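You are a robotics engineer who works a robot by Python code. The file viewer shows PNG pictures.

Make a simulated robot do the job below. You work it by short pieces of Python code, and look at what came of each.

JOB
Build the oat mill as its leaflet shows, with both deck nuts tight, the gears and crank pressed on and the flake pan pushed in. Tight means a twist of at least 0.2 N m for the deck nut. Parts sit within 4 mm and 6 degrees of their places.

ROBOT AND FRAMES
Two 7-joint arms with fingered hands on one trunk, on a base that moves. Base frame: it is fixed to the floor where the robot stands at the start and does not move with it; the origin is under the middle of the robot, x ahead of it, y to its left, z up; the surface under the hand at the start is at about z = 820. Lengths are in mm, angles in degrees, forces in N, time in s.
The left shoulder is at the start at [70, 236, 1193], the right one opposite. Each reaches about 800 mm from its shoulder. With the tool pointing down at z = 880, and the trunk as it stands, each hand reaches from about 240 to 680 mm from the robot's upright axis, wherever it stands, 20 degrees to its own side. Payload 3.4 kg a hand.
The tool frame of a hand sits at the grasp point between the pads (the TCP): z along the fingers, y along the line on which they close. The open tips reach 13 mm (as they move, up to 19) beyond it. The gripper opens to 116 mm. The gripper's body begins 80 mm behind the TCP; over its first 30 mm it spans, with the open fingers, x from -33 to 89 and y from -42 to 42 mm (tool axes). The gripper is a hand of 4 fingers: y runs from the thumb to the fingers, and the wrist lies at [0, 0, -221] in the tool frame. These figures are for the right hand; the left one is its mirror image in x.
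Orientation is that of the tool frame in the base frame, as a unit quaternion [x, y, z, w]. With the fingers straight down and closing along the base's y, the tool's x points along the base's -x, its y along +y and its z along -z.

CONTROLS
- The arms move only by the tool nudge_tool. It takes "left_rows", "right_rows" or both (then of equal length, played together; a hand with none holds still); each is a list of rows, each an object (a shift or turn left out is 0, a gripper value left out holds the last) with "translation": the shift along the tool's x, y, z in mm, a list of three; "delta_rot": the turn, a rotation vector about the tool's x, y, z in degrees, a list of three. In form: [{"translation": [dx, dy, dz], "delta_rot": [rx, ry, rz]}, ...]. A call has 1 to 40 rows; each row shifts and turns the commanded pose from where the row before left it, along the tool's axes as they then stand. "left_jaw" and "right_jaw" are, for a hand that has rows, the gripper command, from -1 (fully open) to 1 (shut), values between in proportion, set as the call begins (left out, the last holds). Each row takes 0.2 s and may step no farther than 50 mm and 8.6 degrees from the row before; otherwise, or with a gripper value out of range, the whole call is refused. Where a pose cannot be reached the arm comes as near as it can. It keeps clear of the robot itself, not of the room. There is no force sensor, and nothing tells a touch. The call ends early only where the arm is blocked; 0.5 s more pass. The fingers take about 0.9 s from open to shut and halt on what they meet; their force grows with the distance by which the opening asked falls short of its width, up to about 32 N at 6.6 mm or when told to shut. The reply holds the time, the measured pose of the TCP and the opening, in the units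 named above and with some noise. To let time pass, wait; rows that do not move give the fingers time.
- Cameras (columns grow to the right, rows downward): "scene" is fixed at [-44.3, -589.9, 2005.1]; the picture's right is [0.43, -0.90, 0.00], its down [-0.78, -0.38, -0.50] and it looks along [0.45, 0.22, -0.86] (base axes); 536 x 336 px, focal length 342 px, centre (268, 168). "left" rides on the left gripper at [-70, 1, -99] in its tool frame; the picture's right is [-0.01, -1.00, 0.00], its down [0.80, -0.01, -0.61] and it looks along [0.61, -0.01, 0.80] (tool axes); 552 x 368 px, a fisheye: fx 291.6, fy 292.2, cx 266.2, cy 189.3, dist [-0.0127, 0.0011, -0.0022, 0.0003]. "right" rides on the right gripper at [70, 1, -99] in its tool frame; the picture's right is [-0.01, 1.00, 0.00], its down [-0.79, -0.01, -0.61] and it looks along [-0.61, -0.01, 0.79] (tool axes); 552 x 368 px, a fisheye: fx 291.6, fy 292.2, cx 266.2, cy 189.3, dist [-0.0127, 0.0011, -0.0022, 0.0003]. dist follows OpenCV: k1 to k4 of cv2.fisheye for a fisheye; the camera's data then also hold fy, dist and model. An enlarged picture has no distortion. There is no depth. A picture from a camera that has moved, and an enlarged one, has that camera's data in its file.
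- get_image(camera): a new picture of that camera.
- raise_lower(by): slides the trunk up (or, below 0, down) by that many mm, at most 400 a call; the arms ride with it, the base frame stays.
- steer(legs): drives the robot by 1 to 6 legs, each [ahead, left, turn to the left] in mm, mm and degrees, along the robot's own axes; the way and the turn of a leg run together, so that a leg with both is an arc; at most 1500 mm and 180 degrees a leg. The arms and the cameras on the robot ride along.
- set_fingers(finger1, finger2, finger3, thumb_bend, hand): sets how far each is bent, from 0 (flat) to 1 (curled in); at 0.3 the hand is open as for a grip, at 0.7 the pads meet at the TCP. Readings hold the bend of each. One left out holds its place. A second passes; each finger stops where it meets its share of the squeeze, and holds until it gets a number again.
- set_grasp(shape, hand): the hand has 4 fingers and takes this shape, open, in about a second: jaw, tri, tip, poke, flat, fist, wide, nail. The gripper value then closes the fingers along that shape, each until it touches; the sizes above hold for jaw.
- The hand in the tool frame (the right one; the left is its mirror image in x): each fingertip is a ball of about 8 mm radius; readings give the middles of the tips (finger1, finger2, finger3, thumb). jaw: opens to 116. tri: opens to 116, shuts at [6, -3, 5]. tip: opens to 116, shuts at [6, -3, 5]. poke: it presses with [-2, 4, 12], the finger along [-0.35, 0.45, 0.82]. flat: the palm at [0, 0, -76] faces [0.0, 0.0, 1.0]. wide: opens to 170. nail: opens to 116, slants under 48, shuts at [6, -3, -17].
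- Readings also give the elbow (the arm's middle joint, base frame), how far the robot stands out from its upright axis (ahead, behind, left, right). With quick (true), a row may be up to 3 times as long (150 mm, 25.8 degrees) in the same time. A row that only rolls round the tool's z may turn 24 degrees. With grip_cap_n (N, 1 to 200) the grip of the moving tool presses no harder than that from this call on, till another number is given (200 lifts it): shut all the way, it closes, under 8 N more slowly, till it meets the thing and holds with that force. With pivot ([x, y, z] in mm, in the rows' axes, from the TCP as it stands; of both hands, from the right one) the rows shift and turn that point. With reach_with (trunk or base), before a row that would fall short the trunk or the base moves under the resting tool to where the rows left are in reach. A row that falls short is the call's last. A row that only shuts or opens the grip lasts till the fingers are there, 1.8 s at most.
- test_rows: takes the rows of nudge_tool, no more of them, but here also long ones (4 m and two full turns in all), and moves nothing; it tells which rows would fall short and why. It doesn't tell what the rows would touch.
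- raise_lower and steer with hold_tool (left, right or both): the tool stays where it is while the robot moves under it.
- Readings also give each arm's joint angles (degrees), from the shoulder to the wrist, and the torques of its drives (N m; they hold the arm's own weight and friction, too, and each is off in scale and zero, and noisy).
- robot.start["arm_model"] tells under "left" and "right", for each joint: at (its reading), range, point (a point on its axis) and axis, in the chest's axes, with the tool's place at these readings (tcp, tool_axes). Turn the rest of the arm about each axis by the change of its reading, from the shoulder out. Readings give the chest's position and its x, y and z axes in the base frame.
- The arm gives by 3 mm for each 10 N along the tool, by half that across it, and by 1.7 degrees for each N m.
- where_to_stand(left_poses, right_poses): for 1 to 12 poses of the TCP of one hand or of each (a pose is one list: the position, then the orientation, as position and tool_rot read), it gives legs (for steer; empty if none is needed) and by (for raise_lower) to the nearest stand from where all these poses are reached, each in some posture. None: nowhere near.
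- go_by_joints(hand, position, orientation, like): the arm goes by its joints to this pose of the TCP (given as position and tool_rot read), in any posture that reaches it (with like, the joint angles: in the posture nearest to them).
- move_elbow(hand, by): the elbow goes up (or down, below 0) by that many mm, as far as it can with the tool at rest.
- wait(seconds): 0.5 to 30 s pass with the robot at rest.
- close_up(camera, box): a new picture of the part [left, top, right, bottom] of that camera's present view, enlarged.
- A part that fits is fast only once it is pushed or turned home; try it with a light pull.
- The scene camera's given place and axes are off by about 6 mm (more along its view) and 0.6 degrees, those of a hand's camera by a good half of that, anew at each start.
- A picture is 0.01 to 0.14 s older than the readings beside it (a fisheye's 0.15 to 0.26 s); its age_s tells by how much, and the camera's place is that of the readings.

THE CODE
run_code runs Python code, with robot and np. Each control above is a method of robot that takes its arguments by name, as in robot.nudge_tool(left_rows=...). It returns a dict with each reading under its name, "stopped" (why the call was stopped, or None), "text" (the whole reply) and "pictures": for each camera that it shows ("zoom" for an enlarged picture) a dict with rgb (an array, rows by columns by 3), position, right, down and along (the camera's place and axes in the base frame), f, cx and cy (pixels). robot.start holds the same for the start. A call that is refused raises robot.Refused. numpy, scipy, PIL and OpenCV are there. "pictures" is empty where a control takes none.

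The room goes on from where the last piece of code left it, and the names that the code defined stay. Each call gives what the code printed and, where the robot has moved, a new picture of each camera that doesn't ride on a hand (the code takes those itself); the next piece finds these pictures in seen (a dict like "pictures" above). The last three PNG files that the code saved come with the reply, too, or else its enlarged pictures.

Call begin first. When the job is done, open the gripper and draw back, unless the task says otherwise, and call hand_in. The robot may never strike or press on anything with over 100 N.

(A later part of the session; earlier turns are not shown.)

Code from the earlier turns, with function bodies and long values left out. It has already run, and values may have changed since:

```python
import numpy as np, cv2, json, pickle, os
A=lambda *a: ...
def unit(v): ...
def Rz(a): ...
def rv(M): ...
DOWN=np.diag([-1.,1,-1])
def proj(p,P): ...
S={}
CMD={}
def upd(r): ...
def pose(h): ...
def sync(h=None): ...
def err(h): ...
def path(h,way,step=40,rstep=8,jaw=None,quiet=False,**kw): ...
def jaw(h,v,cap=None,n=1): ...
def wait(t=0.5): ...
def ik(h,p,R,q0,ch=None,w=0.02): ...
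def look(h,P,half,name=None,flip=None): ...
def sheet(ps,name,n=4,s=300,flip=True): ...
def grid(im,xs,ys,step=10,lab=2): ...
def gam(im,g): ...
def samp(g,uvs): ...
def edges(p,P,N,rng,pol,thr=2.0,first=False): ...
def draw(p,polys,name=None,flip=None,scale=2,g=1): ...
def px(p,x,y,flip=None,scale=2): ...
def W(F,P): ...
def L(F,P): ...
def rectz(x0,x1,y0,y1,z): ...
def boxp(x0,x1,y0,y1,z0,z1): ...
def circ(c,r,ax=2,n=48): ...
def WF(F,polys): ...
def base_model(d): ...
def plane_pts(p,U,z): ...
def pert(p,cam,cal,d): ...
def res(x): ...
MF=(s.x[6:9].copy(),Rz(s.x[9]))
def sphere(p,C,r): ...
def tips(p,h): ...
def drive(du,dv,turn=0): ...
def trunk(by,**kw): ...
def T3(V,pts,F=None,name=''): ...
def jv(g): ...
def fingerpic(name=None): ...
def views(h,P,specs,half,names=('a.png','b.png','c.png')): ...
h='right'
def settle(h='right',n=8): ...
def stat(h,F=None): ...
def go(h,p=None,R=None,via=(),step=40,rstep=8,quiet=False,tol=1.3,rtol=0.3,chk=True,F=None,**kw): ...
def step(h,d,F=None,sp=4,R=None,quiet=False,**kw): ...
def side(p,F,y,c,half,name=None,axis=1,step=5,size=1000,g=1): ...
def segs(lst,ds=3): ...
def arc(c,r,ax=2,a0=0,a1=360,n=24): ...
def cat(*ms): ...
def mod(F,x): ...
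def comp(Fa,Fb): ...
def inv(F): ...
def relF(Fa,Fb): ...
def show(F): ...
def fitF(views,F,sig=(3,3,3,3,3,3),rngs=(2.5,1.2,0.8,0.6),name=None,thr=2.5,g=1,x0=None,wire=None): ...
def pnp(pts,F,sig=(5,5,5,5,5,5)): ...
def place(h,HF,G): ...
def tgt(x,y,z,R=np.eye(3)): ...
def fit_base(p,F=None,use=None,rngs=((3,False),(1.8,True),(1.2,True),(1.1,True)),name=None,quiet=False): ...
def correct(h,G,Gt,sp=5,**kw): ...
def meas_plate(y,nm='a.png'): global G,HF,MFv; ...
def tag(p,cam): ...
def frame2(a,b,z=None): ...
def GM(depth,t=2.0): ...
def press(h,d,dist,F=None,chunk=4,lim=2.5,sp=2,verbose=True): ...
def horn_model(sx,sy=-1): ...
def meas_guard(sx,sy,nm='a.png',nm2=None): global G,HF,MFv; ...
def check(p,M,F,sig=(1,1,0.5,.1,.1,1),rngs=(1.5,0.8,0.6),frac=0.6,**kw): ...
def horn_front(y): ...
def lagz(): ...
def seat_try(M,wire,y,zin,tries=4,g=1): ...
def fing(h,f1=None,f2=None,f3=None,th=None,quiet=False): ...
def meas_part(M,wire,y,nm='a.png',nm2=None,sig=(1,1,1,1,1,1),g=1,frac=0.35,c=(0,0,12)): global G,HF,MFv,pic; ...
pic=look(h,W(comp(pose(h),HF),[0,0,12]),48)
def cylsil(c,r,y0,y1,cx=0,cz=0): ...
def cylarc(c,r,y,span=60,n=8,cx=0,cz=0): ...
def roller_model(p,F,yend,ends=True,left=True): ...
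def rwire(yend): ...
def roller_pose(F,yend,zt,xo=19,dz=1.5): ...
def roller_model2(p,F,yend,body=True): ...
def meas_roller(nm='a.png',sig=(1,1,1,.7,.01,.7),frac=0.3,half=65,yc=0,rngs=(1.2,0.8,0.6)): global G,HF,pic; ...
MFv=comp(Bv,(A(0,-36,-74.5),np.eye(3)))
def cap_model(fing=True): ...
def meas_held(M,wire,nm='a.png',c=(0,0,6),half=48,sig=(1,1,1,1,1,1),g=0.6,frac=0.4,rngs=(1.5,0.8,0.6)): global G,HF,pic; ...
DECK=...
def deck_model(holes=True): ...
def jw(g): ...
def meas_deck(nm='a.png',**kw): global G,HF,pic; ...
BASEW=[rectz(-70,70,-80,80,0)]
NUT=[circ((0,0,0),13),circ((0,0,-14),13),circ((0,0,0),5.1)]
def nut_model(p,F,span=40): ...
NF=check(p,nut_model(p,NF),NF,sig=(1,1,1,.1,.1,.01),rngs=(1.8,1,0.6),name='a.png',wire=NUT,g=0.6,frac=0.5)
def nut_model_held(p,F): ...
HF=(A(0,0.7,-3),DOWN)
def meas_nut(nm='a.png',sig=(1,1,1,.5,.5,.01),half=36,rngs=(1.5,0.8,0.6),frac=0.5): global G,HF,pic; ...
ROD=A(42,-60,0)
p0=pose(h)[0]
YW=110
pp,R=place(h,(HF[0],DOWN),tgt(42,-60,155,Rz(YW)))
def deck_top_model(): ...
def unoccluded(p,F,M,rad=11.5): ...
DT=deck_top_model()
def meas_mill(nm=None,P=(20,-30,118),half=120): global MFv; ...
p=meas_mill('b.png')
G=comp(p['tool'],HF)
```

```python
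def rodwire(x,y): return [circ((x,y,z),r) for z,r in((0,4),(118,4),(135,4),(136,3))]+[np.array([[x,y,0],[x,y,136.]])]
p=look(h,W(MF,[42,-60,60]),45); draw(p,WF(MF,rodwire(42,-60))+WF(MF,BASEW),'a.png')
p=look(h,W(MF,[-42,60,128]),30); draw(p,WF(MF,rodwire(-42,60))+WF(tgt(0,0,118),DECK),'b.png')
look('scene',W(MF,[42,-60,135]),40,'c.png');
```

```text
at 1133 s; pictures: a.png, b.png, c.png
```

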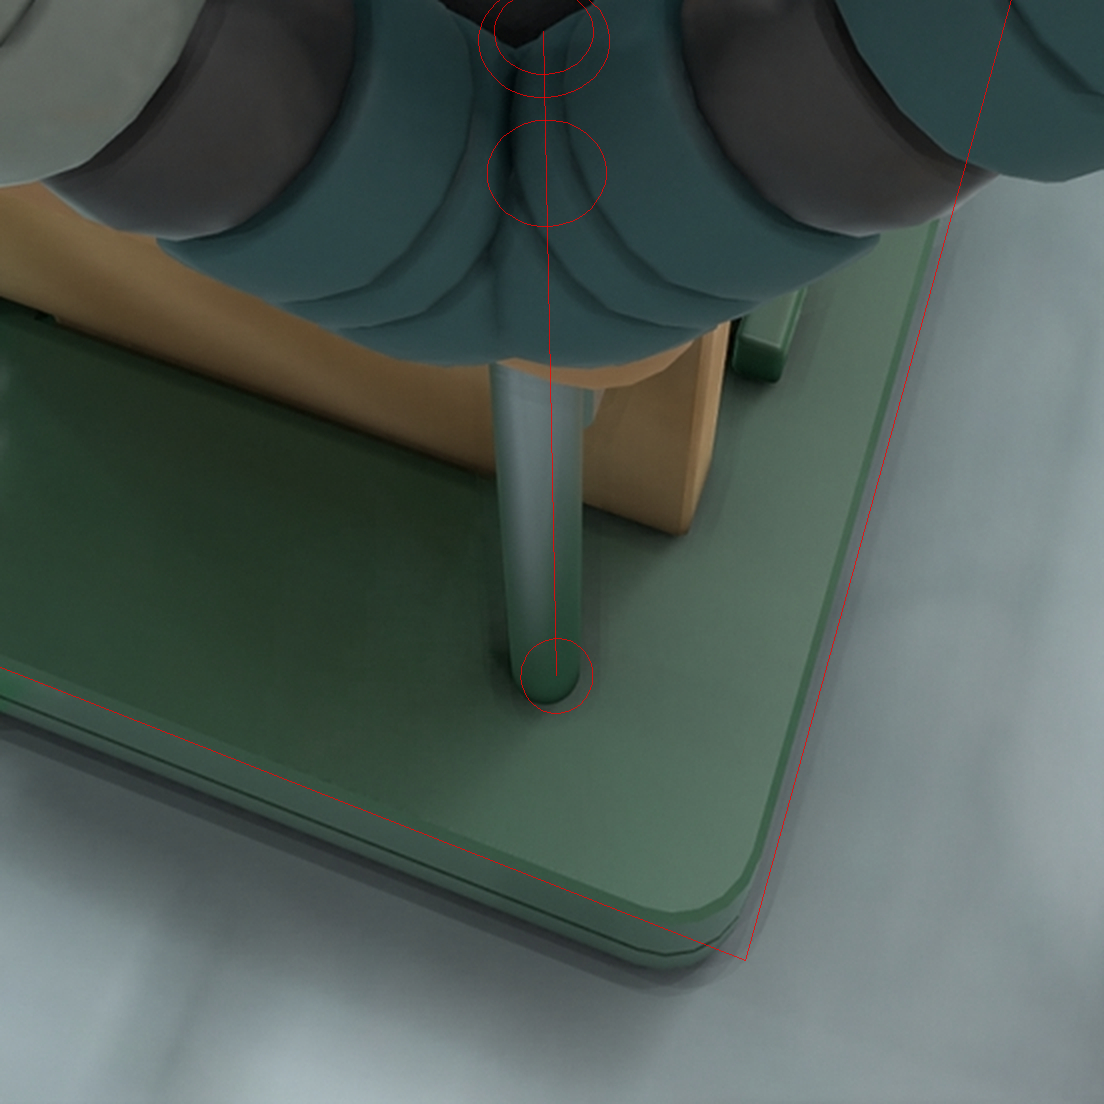

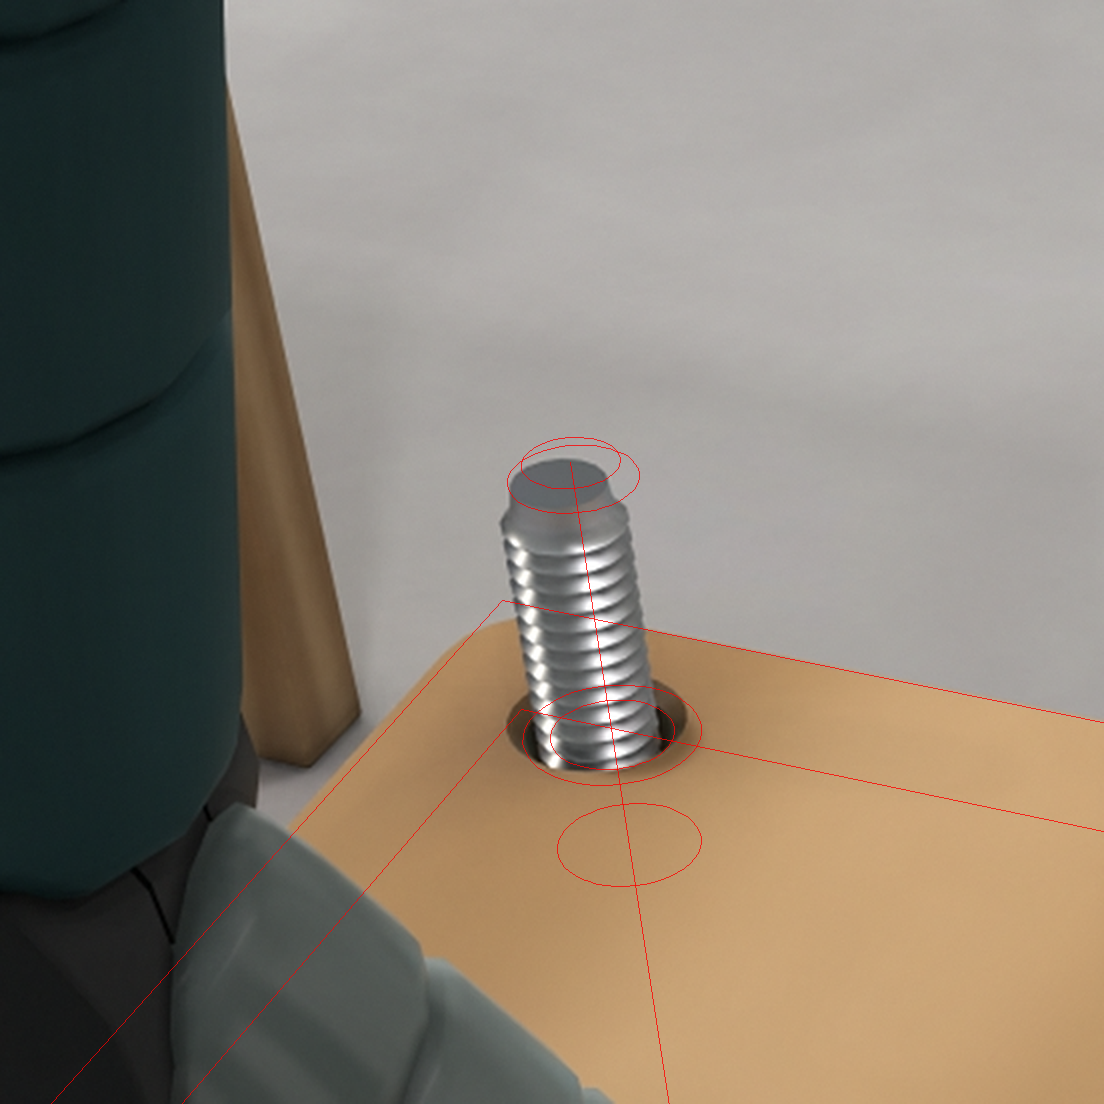

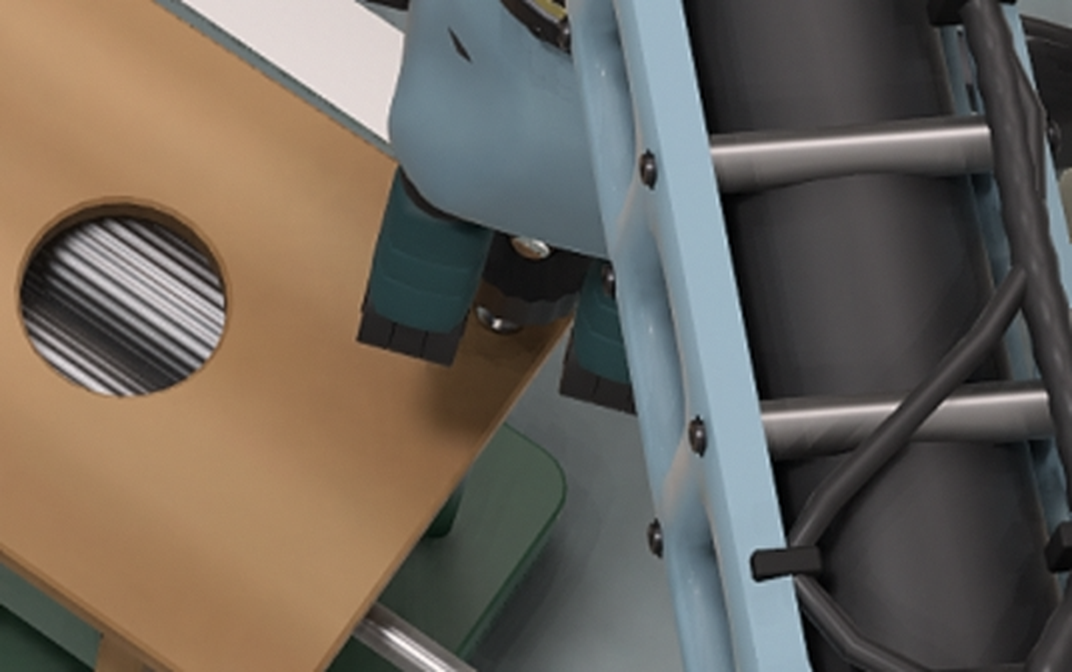

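```python
step(h,[-1.2,2.3,0],MF,sp=1)
p=meas_mill(); G=comp(p['tool'],HF); print(L(MFv,G[0]),L(MF,G[0]))
press(h,[0,0,-1],14,chunk=2,lim=1.8,sp=1)
meas_nut(); p=meas_mill(); G=comp(p['tool'],HF); print(L(MFv,G[0]),L(MF,G[0]))
```

```text
right at [ 41.43 -57.1  153.01] err [0.45 0.23 1.1 ] rot [-0.26  0.01  0.22] gap 0.1
fit [-0.    2.47  0.26  0.01 -0.    0.03] sd [1.5  0.57 0.37 0.05 0.05 0.23] inl 24 / 24
[ 41.26 -59.86 155.82] [ 41.3  -57.37 156.08]
pressed 14 lags [-0.1, -0.2, -0.3, -0.6, 0.2, -1.7, -0.8]
right at [ 41.08 -58.91 137.71] err [ 0.11 -1.58 -0.2 ] rot [-0.26  0.01  0.05] gap 0.1
fit [ 0.18  0.16 -0.16 -0.08  0.29 -0.  ] sd [0.34 0.07 0.42 0.47 0.47 0.01] inl 52 / 56
t 1140.7 in tool [-0.04  0.47 -2.78] [-0.84  0.45 -0.  ] mill [ 41.24 -58.9  141.03]
fit [-0.17  1.   -0.12 -0.01 -0.    0.09] sd [0.25 0.44 0.28 0.05 0.05 0.17] inl 39 / 39
[ 41.31 -59.97 141.13] [ 41.24 -58.9  141.03]
at 1141 s; pictures: scene, a.png
```

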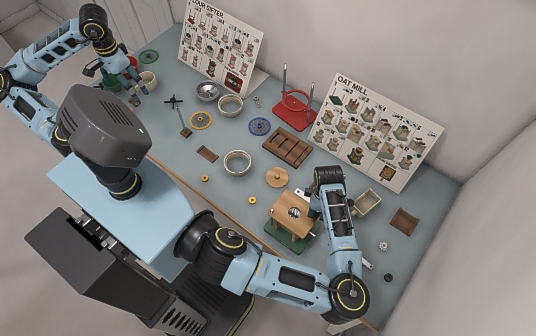

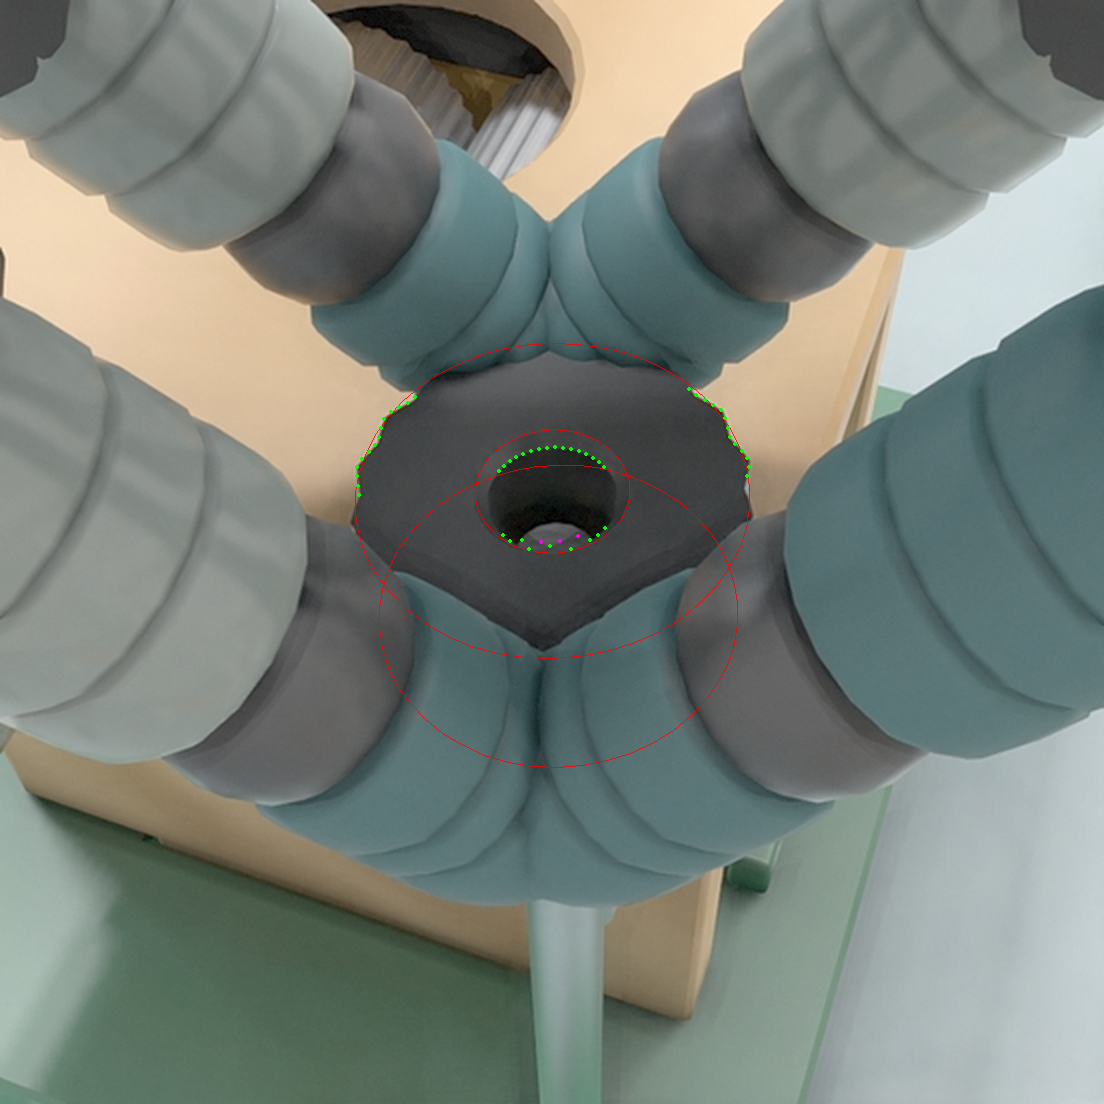

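```python
step(h,[0.3,-0.6,0],MF,sp=1,quiet=True)
for i in range(4):
    step(h,[0,0,-2],MF,sp=1); meas_nut(frac=0.4)
    if lagz()>1.5 or HF[0][2]<-4: break
```

```text
right at [ 42.56 -59.11 137.51] err [ 1.28 -1.19  1.6 ] rot [-0.1   0.06  0.22] gap 0.1
fit [-0.13  0.06  0.22  0.02  0.11 -0.  ] sd [0.33 0.07 0.4  0.46 0.46 0.01] inl 56 / 56
t 1142.8 in tool [ 0.09  0.53 -3.  ] [-0.82  0.56 -0.  ] mill [ 42.3  -59.11 140.46]
at 1143 s; pictures: scene, a.png
```

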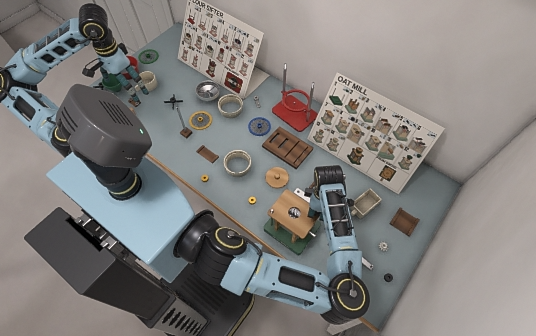

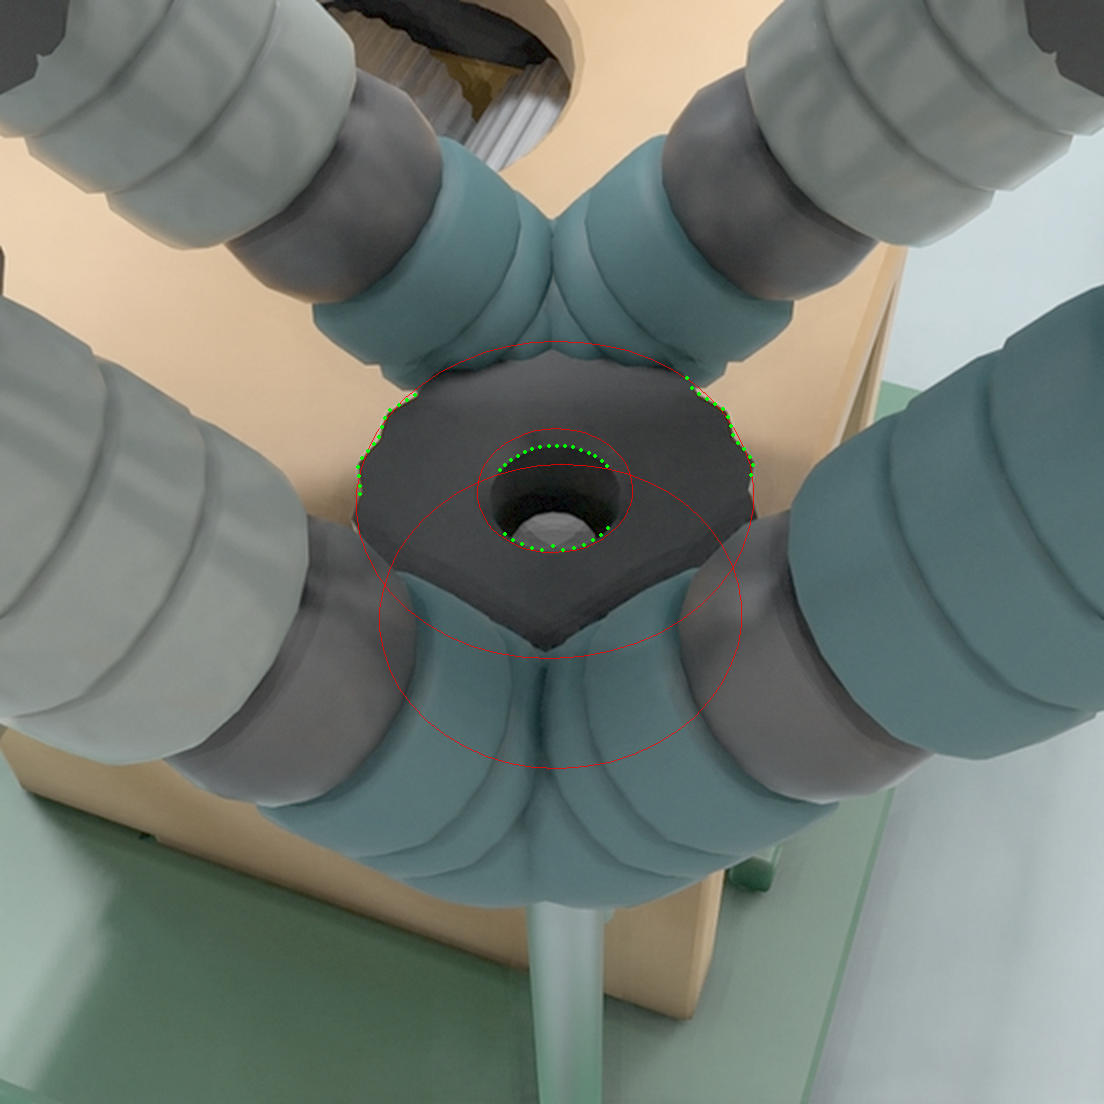

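```python
def rod_depth(d0):
    import io,contextlib
    c=L(G,pic['position']); a=np.degrees(np.arctan2(c[1],c[0]))
    with contextlib.redirect_stdout(io.StringIO()):
        R_=fitF([(pic,arc((0,0,0),3,2,a+130,a+230,14))],comp(G,(A(0,0,-d0),np.eye(3))),sig=(.05,.05,3,.01,.01,.01),rngs=(1.0,0.6))
    return -L(G,R_[0])[2]
d=rod_depth(7); print('depth',d)
for i in range(3):
    step(h,[0,0,-1.5],MF,sp=1); meas_nut(frac=0.4); d0=d; d=rod_depth(d-0.7); print('depth',d)
    if d0-d<0.4 and lagz()>1.5: break
```

```text
depth 6.651146892459629
right at [ 42.17 -60.21 134.71] err [ 0.89 -2.29  0.3 ] rot [-0.1   0.06  0.22] gap 0.1
fit [ 0.02  0.13  0.01  0.09  0.23 -0.  ] sd [0.34 0.07 0.41 0.47 0.46 0.01] inl 54 / 56
t 1144.0 in tool [ 0.08  0.66 -3.01] [-0.74  0.79 -0.  ] mill [ 42.07 -60.79 137.78]
depth 8.515856512178184
right at [ 42.05 -60.14 134.31] err [ 0.78 -2.21  1.4 ] rot [-0.16 -0.04  0.22] gap 0.1
fit [ 0.   -0.07  0.37  0.1   0.19 -0.  ] sd [0.34 0.07 0.41 0.47 0.46 0.01] inl 53 / 56
t 1144.9 in tool [ 0.07  0.6  -3.37] [-0.63  0.98 -0.01] mill [ 41.97 -60.69 137.7 ]
depth 8.672277296150682
right at [ 42.97 -59.13 133.31] err [ 1.69 -1.2   1.9 ] rot [-0.16 -0.04  0.22] gap 0.1
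fit [ 0.    0.09  0.77  0.06  0.09 -0.  ] sd [0.34 0.07 0.41 0.47 0.46 0.01] inl 54 / 56
t 1145.9 in tool [ 0.05  0.7  -4.14] [-0.58  1.07 -0.01] mill [ 42.47 -59.57 137.48]
depth 8.616150990554738
at 1146 s; pictures: scene, a.png
```

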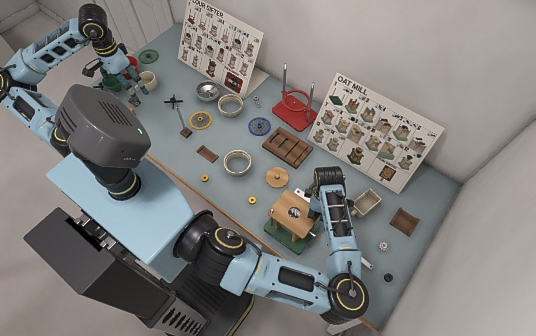

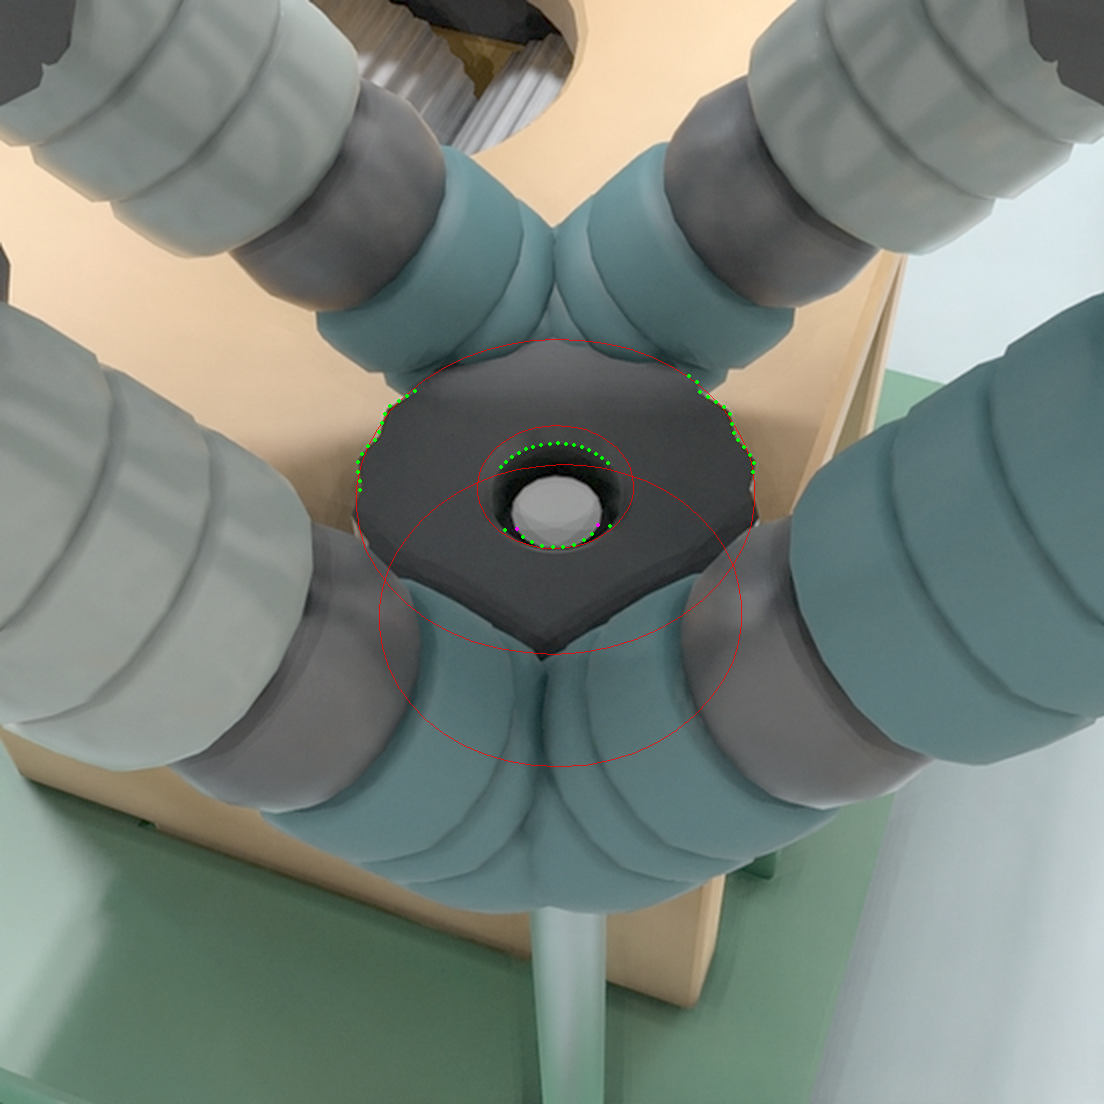

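```python
def roll(deg,per=16,dz=0):
    """turn about the tool's z (positive = clockwise from above with the tool down)"""
    n=int(np.ceil(abs(deg)/per)); rows=[dict(translation=[0,0,float(dz/n)],delta_rot=[0,0,float(deg/n)])]*n
    r=upd(robot.nudge_tool(**{h+'_rows':rows})); p,R=CMD[h]; CMD[h]=(p+R[:,2]*dz,R@Rz(deg))
    if r.get('stopped'): print(r['text'][:300]); sync(h)
def st(): 
    e,w=err(h); print('at',L(MF,pose(h)[0]),'err',e@MF[1],'rot',w,'q7',S[h+'_joint angles'][6],'tq7',S[h+'_joint torques'][6],'gap',S[h+'_finger_gap'])
ims=[pic]; st()
for i in range(4):
    roll(80); st(); meas_nut(frac=0.3); ims.append(look(h,W(G,[0,0,-2]),17))
ims[0]=look(h,W(G,[0,0,-2]),17)
sheet([gam(p['rgb'],0.6) for p in ims[1:]],'b.png',n=2,s=500)
```

```text
at [ 42.97 -59.13 133.31] err [ 1.69 -1.2   1.9 ] rot [-0.16 -0.01  0.22] q7 -158.6 tq7 0.12 gap 0.1
at [ 42.5  -59.33 133.11] err [ 1.22 -1.4   1.7 ] rot [-0.21 -0.15  0.26] q7 -78.7 tq7 0.22 gap 0.1
fit [ 0.1  -0.72 -0.07  0.05  0.28 -0.  ] sd [0.35 0.07 0.41 0.48 0.46 0.01] inl 52 / 56
t 1147.5 in tool [-0.04 -0.02 -4.07] [-0.53  1.35 -0.01] mill [ 42.58 -59.73 137.06]
at [ 42.21 -59.9  133.31] err [ 0.93 -1.97  1.9 ] rot [-0.31 -0.08  0.02] q7 1.2 tq7 0.2 gap 0.1
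fit [ 0.38  0.15 -0.07  0.04  0.35  0.  ] sd [0.36 0.07 0.41 0.47 0.47 0.01] inl 52 / 56
t 1149.0 in tool [-0.42  0.12 -4.  ] [-0.49  1.71 -0.01] mill [ 42.01 -59.52 136.93]
at [ 42.15 -59.61 132.91] err [ 0.87 -1.68  1.5 ] rot [-0.04  0.11  0.26] q7 80.0 tq7 0.22 gap 0.1
fit [-0.05  0.35  0.17  0.09  0.33 -0.  ] sd [0.38 0.07 0.42 0.47 0.47 0.01] inl 52 / 56
t 1150.6 in tool [-0.38  0.47 -4.17] [-0.4   2.04 -0.01] mill [ 42.03 -60.39 137.33]
at [ 41.62 -60.02 131.51] err [ 0.34 -2.09  0.1 ] rot [-0.21  0.08  0.4 ] q7 159.5 tq7 0.18 gap 0.1
fit [-0.49  0.47  0.07 -0.02  0.27 -0.  ] sd [0.37 0.07 0.41 0.47 0.48 0.01] inl 49 / 56
t 1152.1 in tool [ 0.11  0.95 -4.25] [-0.42  2.3  -0.02] mill [ 42.43 -60.51 136.66]
at 1152 s; pictures: scene, a.png, b.png
```

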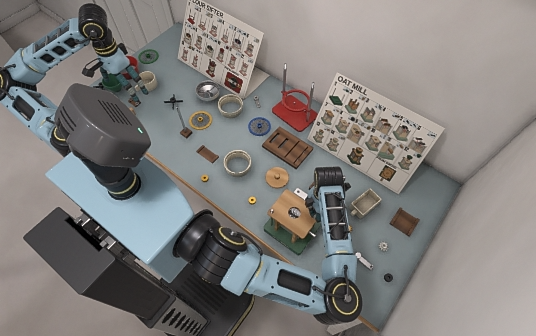

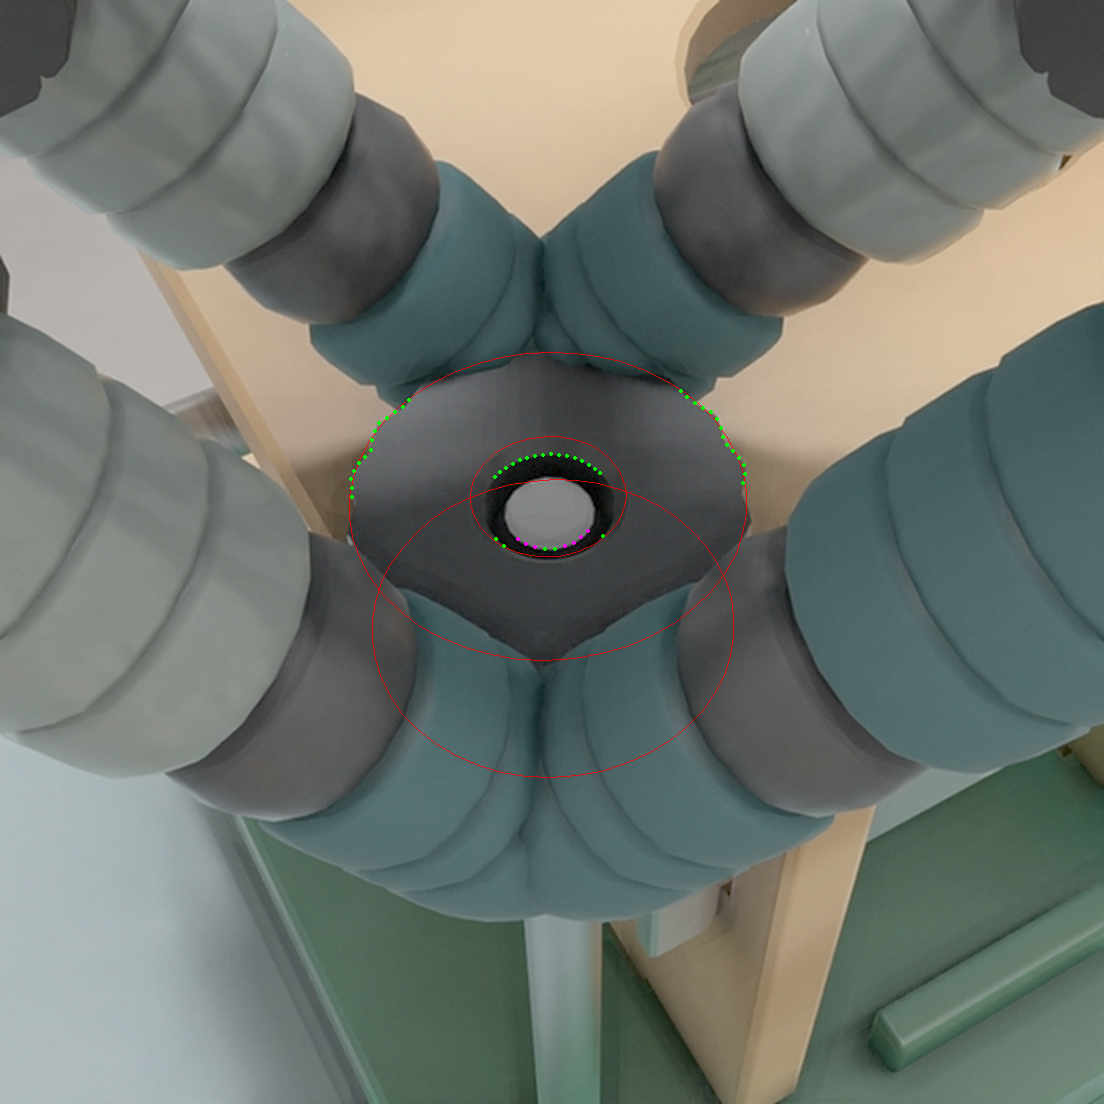

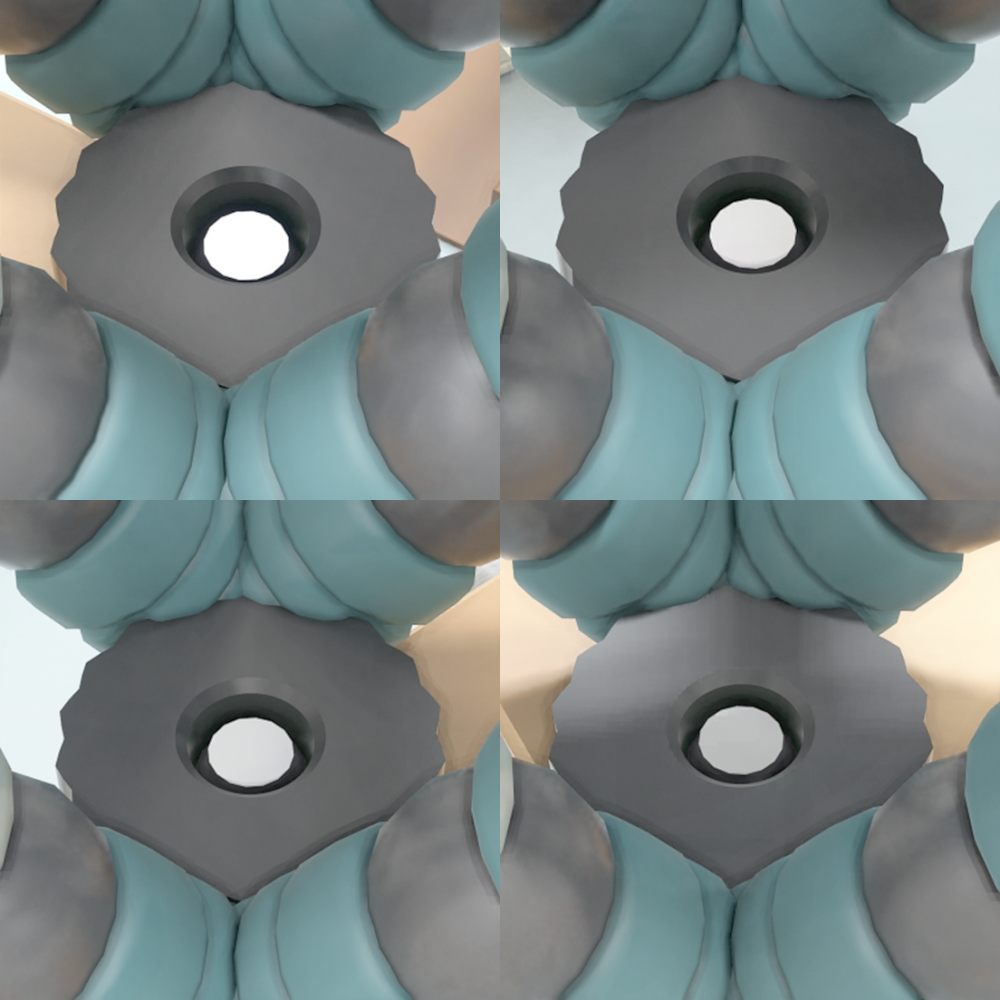

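```python
def rod_up(nm=None):
    """height of the rod tip relative to the nut's top, from one close picture"""
    import io,contextlib
    global RU
    T=pose(h); p=look(h,W(comp(T,HF),[0,0,-2]),18); F0=comp(p['tool'],HF); F0=(F0[0],MF[1])
    c=L(F0,p['position']); a=np.degrees(np.arctan2(c[1],c[0]))
    with contextlib.redirect_stdout(io.StringIO()):
        M=cat(arc((0,0,0),12.9,2,a+90,a+135,20),arc((0,0,0),12.9,2,a-135,a-90,20),arc((0,0,0),5.1,2,a+60,a+300,30))
        F1=fitF([(p,M)],F0,sig=(1,1,1,.01,.01,.01),rngs=(1.2,0.6,0.4),thr=0.8)
        R_=fitF([(p,arc((0,0,0),3,2,0,360,30))],comp(F1,(A(0,0,RU),np.eye(3))),sig=(.05,.05,3,.01,.01,.01),rngs=(1.0,0.5))
    RU=L(F1,R_[0])[2]; print('rod tip over nut top',round(RU,2),'nut top',L(MF,F1[0]))
    if nm: draw(p,(WF(F1,NUT),WF(R_,[circ((0,0,0),3)])),nm,g=0.6)
    return p
RU=-2.2; rod_up()
def rewind(z,xy_,ang=-320):
    jaw(h,jv(26))
    p,R=CMD[h]; path(h,[(W(MF,[xy_[0],xy_[1],z]),None)],step=2,quiet=True)
    roll(ang,per=22)
def stroke(dz0=0,ang=320,dz=0.0):
    global HF,RU
    upd(robot.nudge_tool(**{h+'_rows':[dict(translation=[0,0,0],delta_rot=[0,0,0])],h+'_jaw':1.0})); wait(0.5)
    if dz0: step(h,[0,0,-dz0],MF,sp=1,quiet=True)
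    roll(ang,per=16); st()
for i in range(2):
    rewind(133,(41.6,-58.8)); st()
    stroke(); HF=(A(0,0.5,L(MF,pose(h)[0])[2]-(134.5-RU-1.1)),DOWN); RU+=1.1; rod_up('ab'[i]+'.png')
```

```text
rod tip over nut top -1.6 nut top [ 42.8  -60.64 136.77]
right gap 25.6 tips [[19.5, 20.9, 5.1], [-19.4, 21.9, 4.8], [-18.8, -22.1, 4.9], [19.1, -21.7, 5.0]]
at [ 41.48 -59.34 133.01] err [-0.12 -0.54  0.01] rot [ 0.    0.   -0.11] q7 -158.4 tq7 0.11 gap 24.9
at [ 41.5  -60.45 130.81] err [-0.1  -1.65 -2.19] rot [ 0.    0.   -0.22] q7 160.2 tq7 0.18 gap 0.1
rod tip over nut top -0.52 nut top [ 42.43 -60.56 135.6 ]
right gap 25.6 tips [[18.7, 21.5, 4.2], [-18.4, 20.9, 4.7], [-19.0, -21.7, 5.6], [17.8, -21.5, 4.5]]
at [ 41.42 -59.04 131.31] err [-0.18 -0.24 -1.69] rot [0.07 0.09 0.05] q7 -158.5 tq7 0.13 gap 26.2
at [ 42.1  -58.9  131.01] err [ 0.5  -0.1  -1.99] rot [ 0.11 -0.04  0.14] q7 159.8 tq7 0.17 gap 0.0
rod tip over nut top 0.59 nut top [ 42.24 -59.86 134.48]
at 1176 s; pictures: scene, a.png, b.png
```

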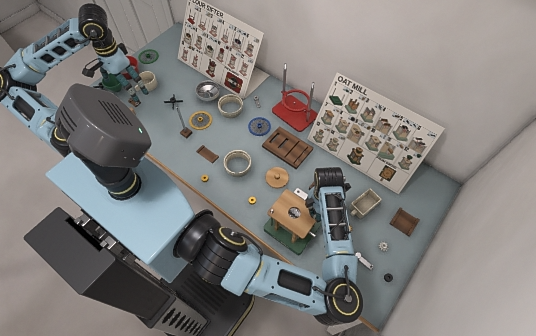

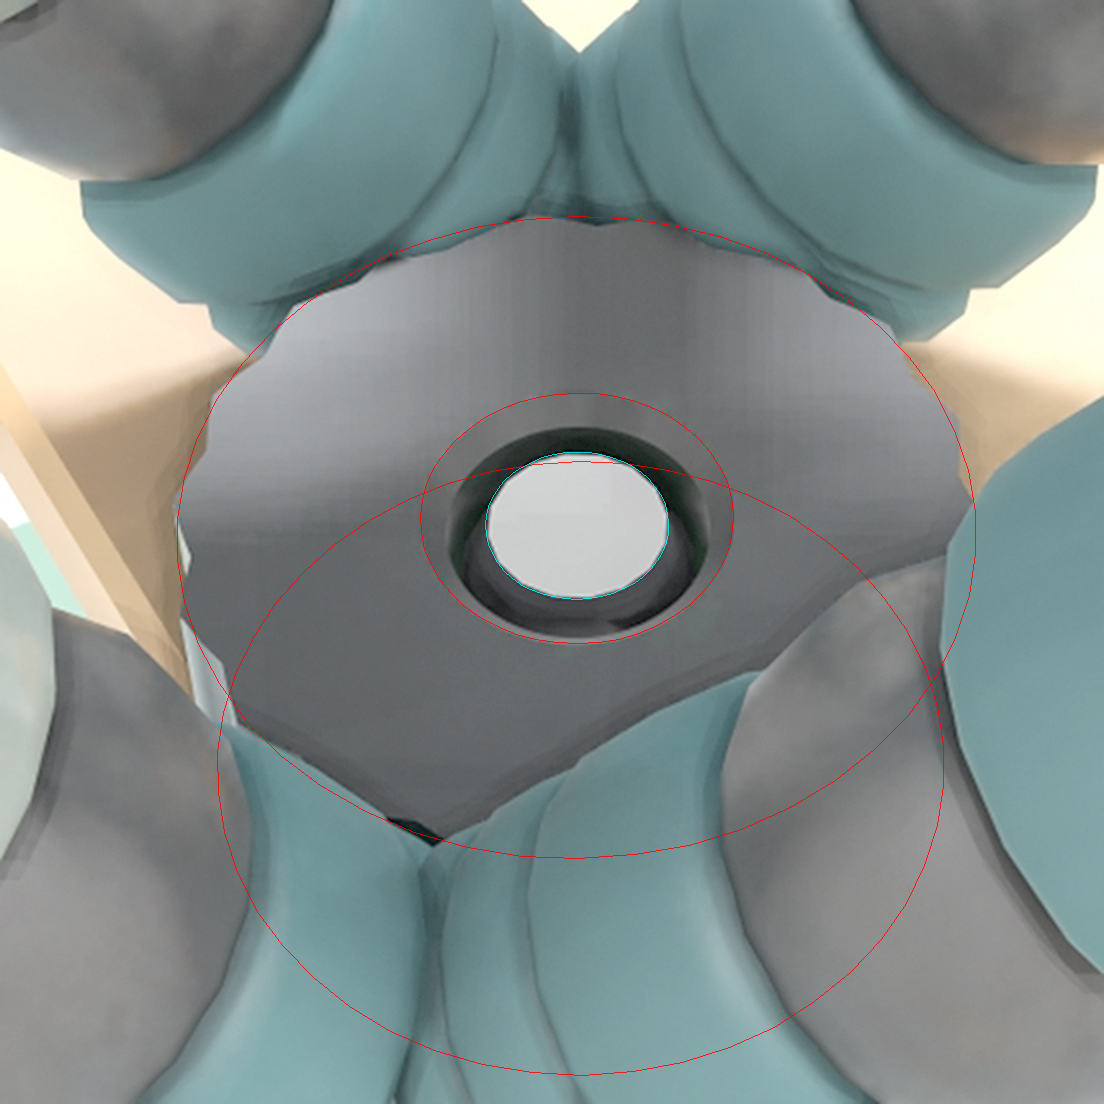

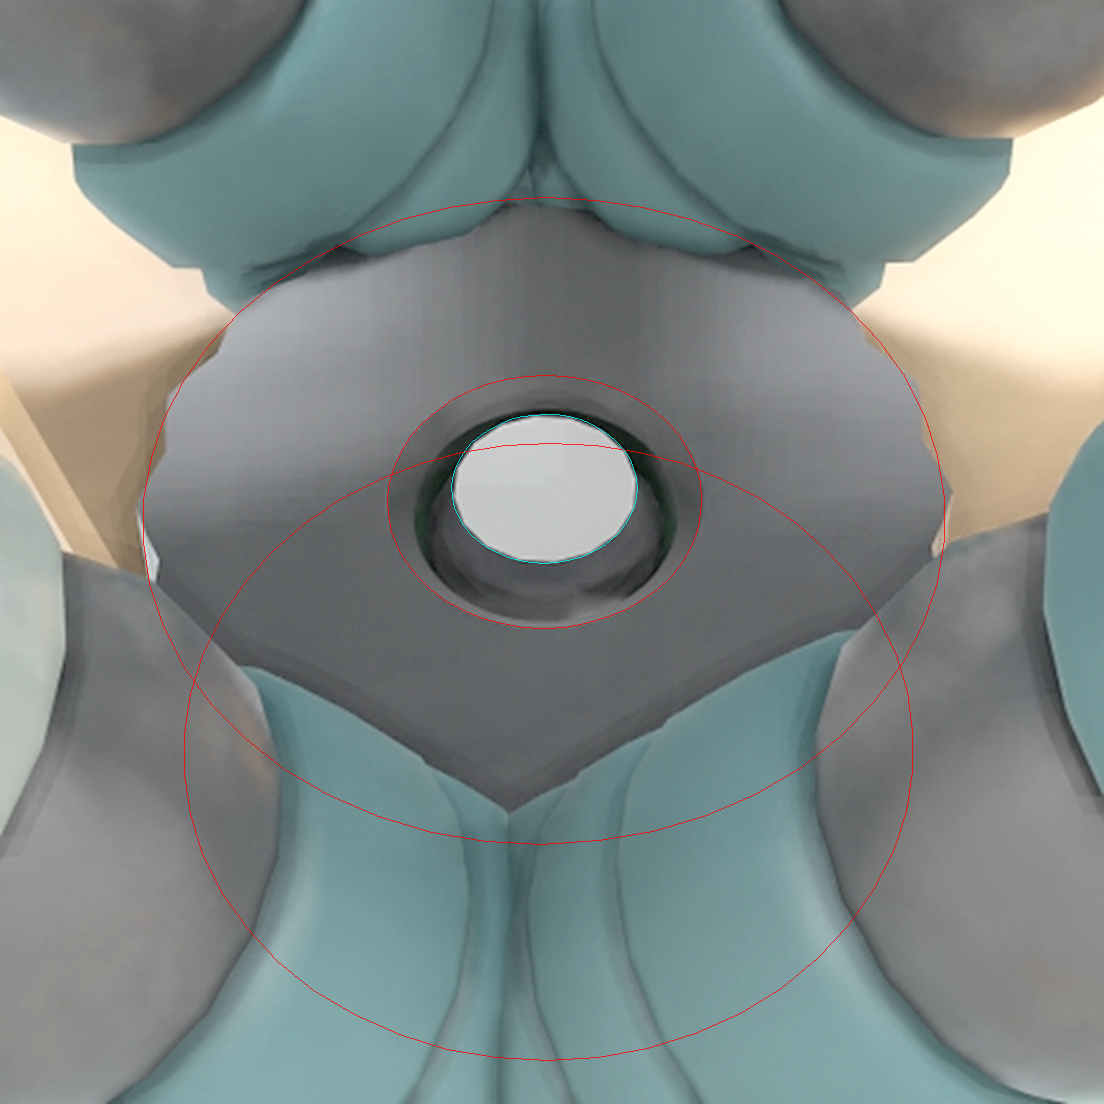

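```python
def rewind(z,xy_,ang=-320):
    jaw(h,jv(26))
    path(h,[(W(MF,[xy_[0],xy_[1],z+3]),None)],step=2,quiet=True)
    roll(ang,per=22)
    path(h,[(W(MF,[xy_[0],xy_[1],z]),None)],step=2,quiet=True)
def stroke(ang=320,chunk=40,lim=0.5,per=10):
    upd(robot.nudge_tool(**{h+'_rows':[dict(translation=[0,0,0],delta_rot=[0,0,0])],h+'_jaw':1.0})); wait(0.5)
    tq=[]; a=0
    while a<ang-1e-6:
        roll(chunk,per=per); a+=chunk; tq.append(S[h+'_joint torques'][6])
        if tq[-1]>lim: break
    print('turned',a,'tq',tq,'tips',S['right_fingertips']); st(); return a
last=320
for i in range(2):
    rewind(132.3,(41.8,-59.3),-last); st()
    last=stroke(); HF=(A(0,0.5,L(MF,pose(h)[0])[2]-(135-RU-1.1*last/320)),DOWN); RU+=1.1*last/320; rod_up('ab'[i]+'.png')
    if last<320: break
```

```text
right gap 26.5 tips [[19.3, 21.6, 4.8], [-18.9, 20.7, 5.4], [-19.2, -21.8, 4.0], [18.2, -20.8, 5.4]]
at [ 41.35 -60.18 132.71] err [-0.45 -0.88  0.41] rot [-0.16 -0.01 -0.27] q7 -158.1 tq7 0.17 gap 26.1
turned 320 tq [0.12, 0.2, 0.19, 0.2, 0.21, 0.19, 0.2, 0.21] tips [[18.6, 4.0, 3.4], [-18.7, 1.5, 2.5], [-19.3, -3.4, -1.1], [19.3, -1.7, 1.9]]
at [ 41.39 -60.89 130.61] err [-0.41 -1.59 -1.69] rot [-0.04 -0.11  0.04] q7 159.7 tq7 0.21 gap 0.1
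rod tip over nut top 1.68 nut top [ 42.1  -60.6  133.87]
right gap 25.5 tips [[18.8, 20.2, 4.9], [-19.7, 21.5, 5.0], [-19.4, -21.3, 4.6], [19.4, -21.2, 4.1]]
at [ 42.86 -57.62 133.11] err [1.06 1.68 0.81] rot [ 0.09 -0.07 -0.27] q7 -158.3 tq7 0.09 gap 25.5
turned 320 tq [0.19, 0.2, 0.21, 0.21, 0.24, 0.21, 0.21, 0.24] tips [[18.6, 6.9, 3.6], [-19.5, 4.5, 3.5], [-19.1, -0.9, 3.4], [19.1, -3.2, 3.1]]
at [ 41.84 -60.08 131.91] err [ 0.04 -0.78 -0.39] rot [-0.19 -0.17 -0.33] q7 160.4 tq7 0.24 gap 0.0
rod tip over nut top 2.86 nut top [ 42.66 -59.95 132.76]
at 1215 s; pictures: scene, a.png, b.png
```

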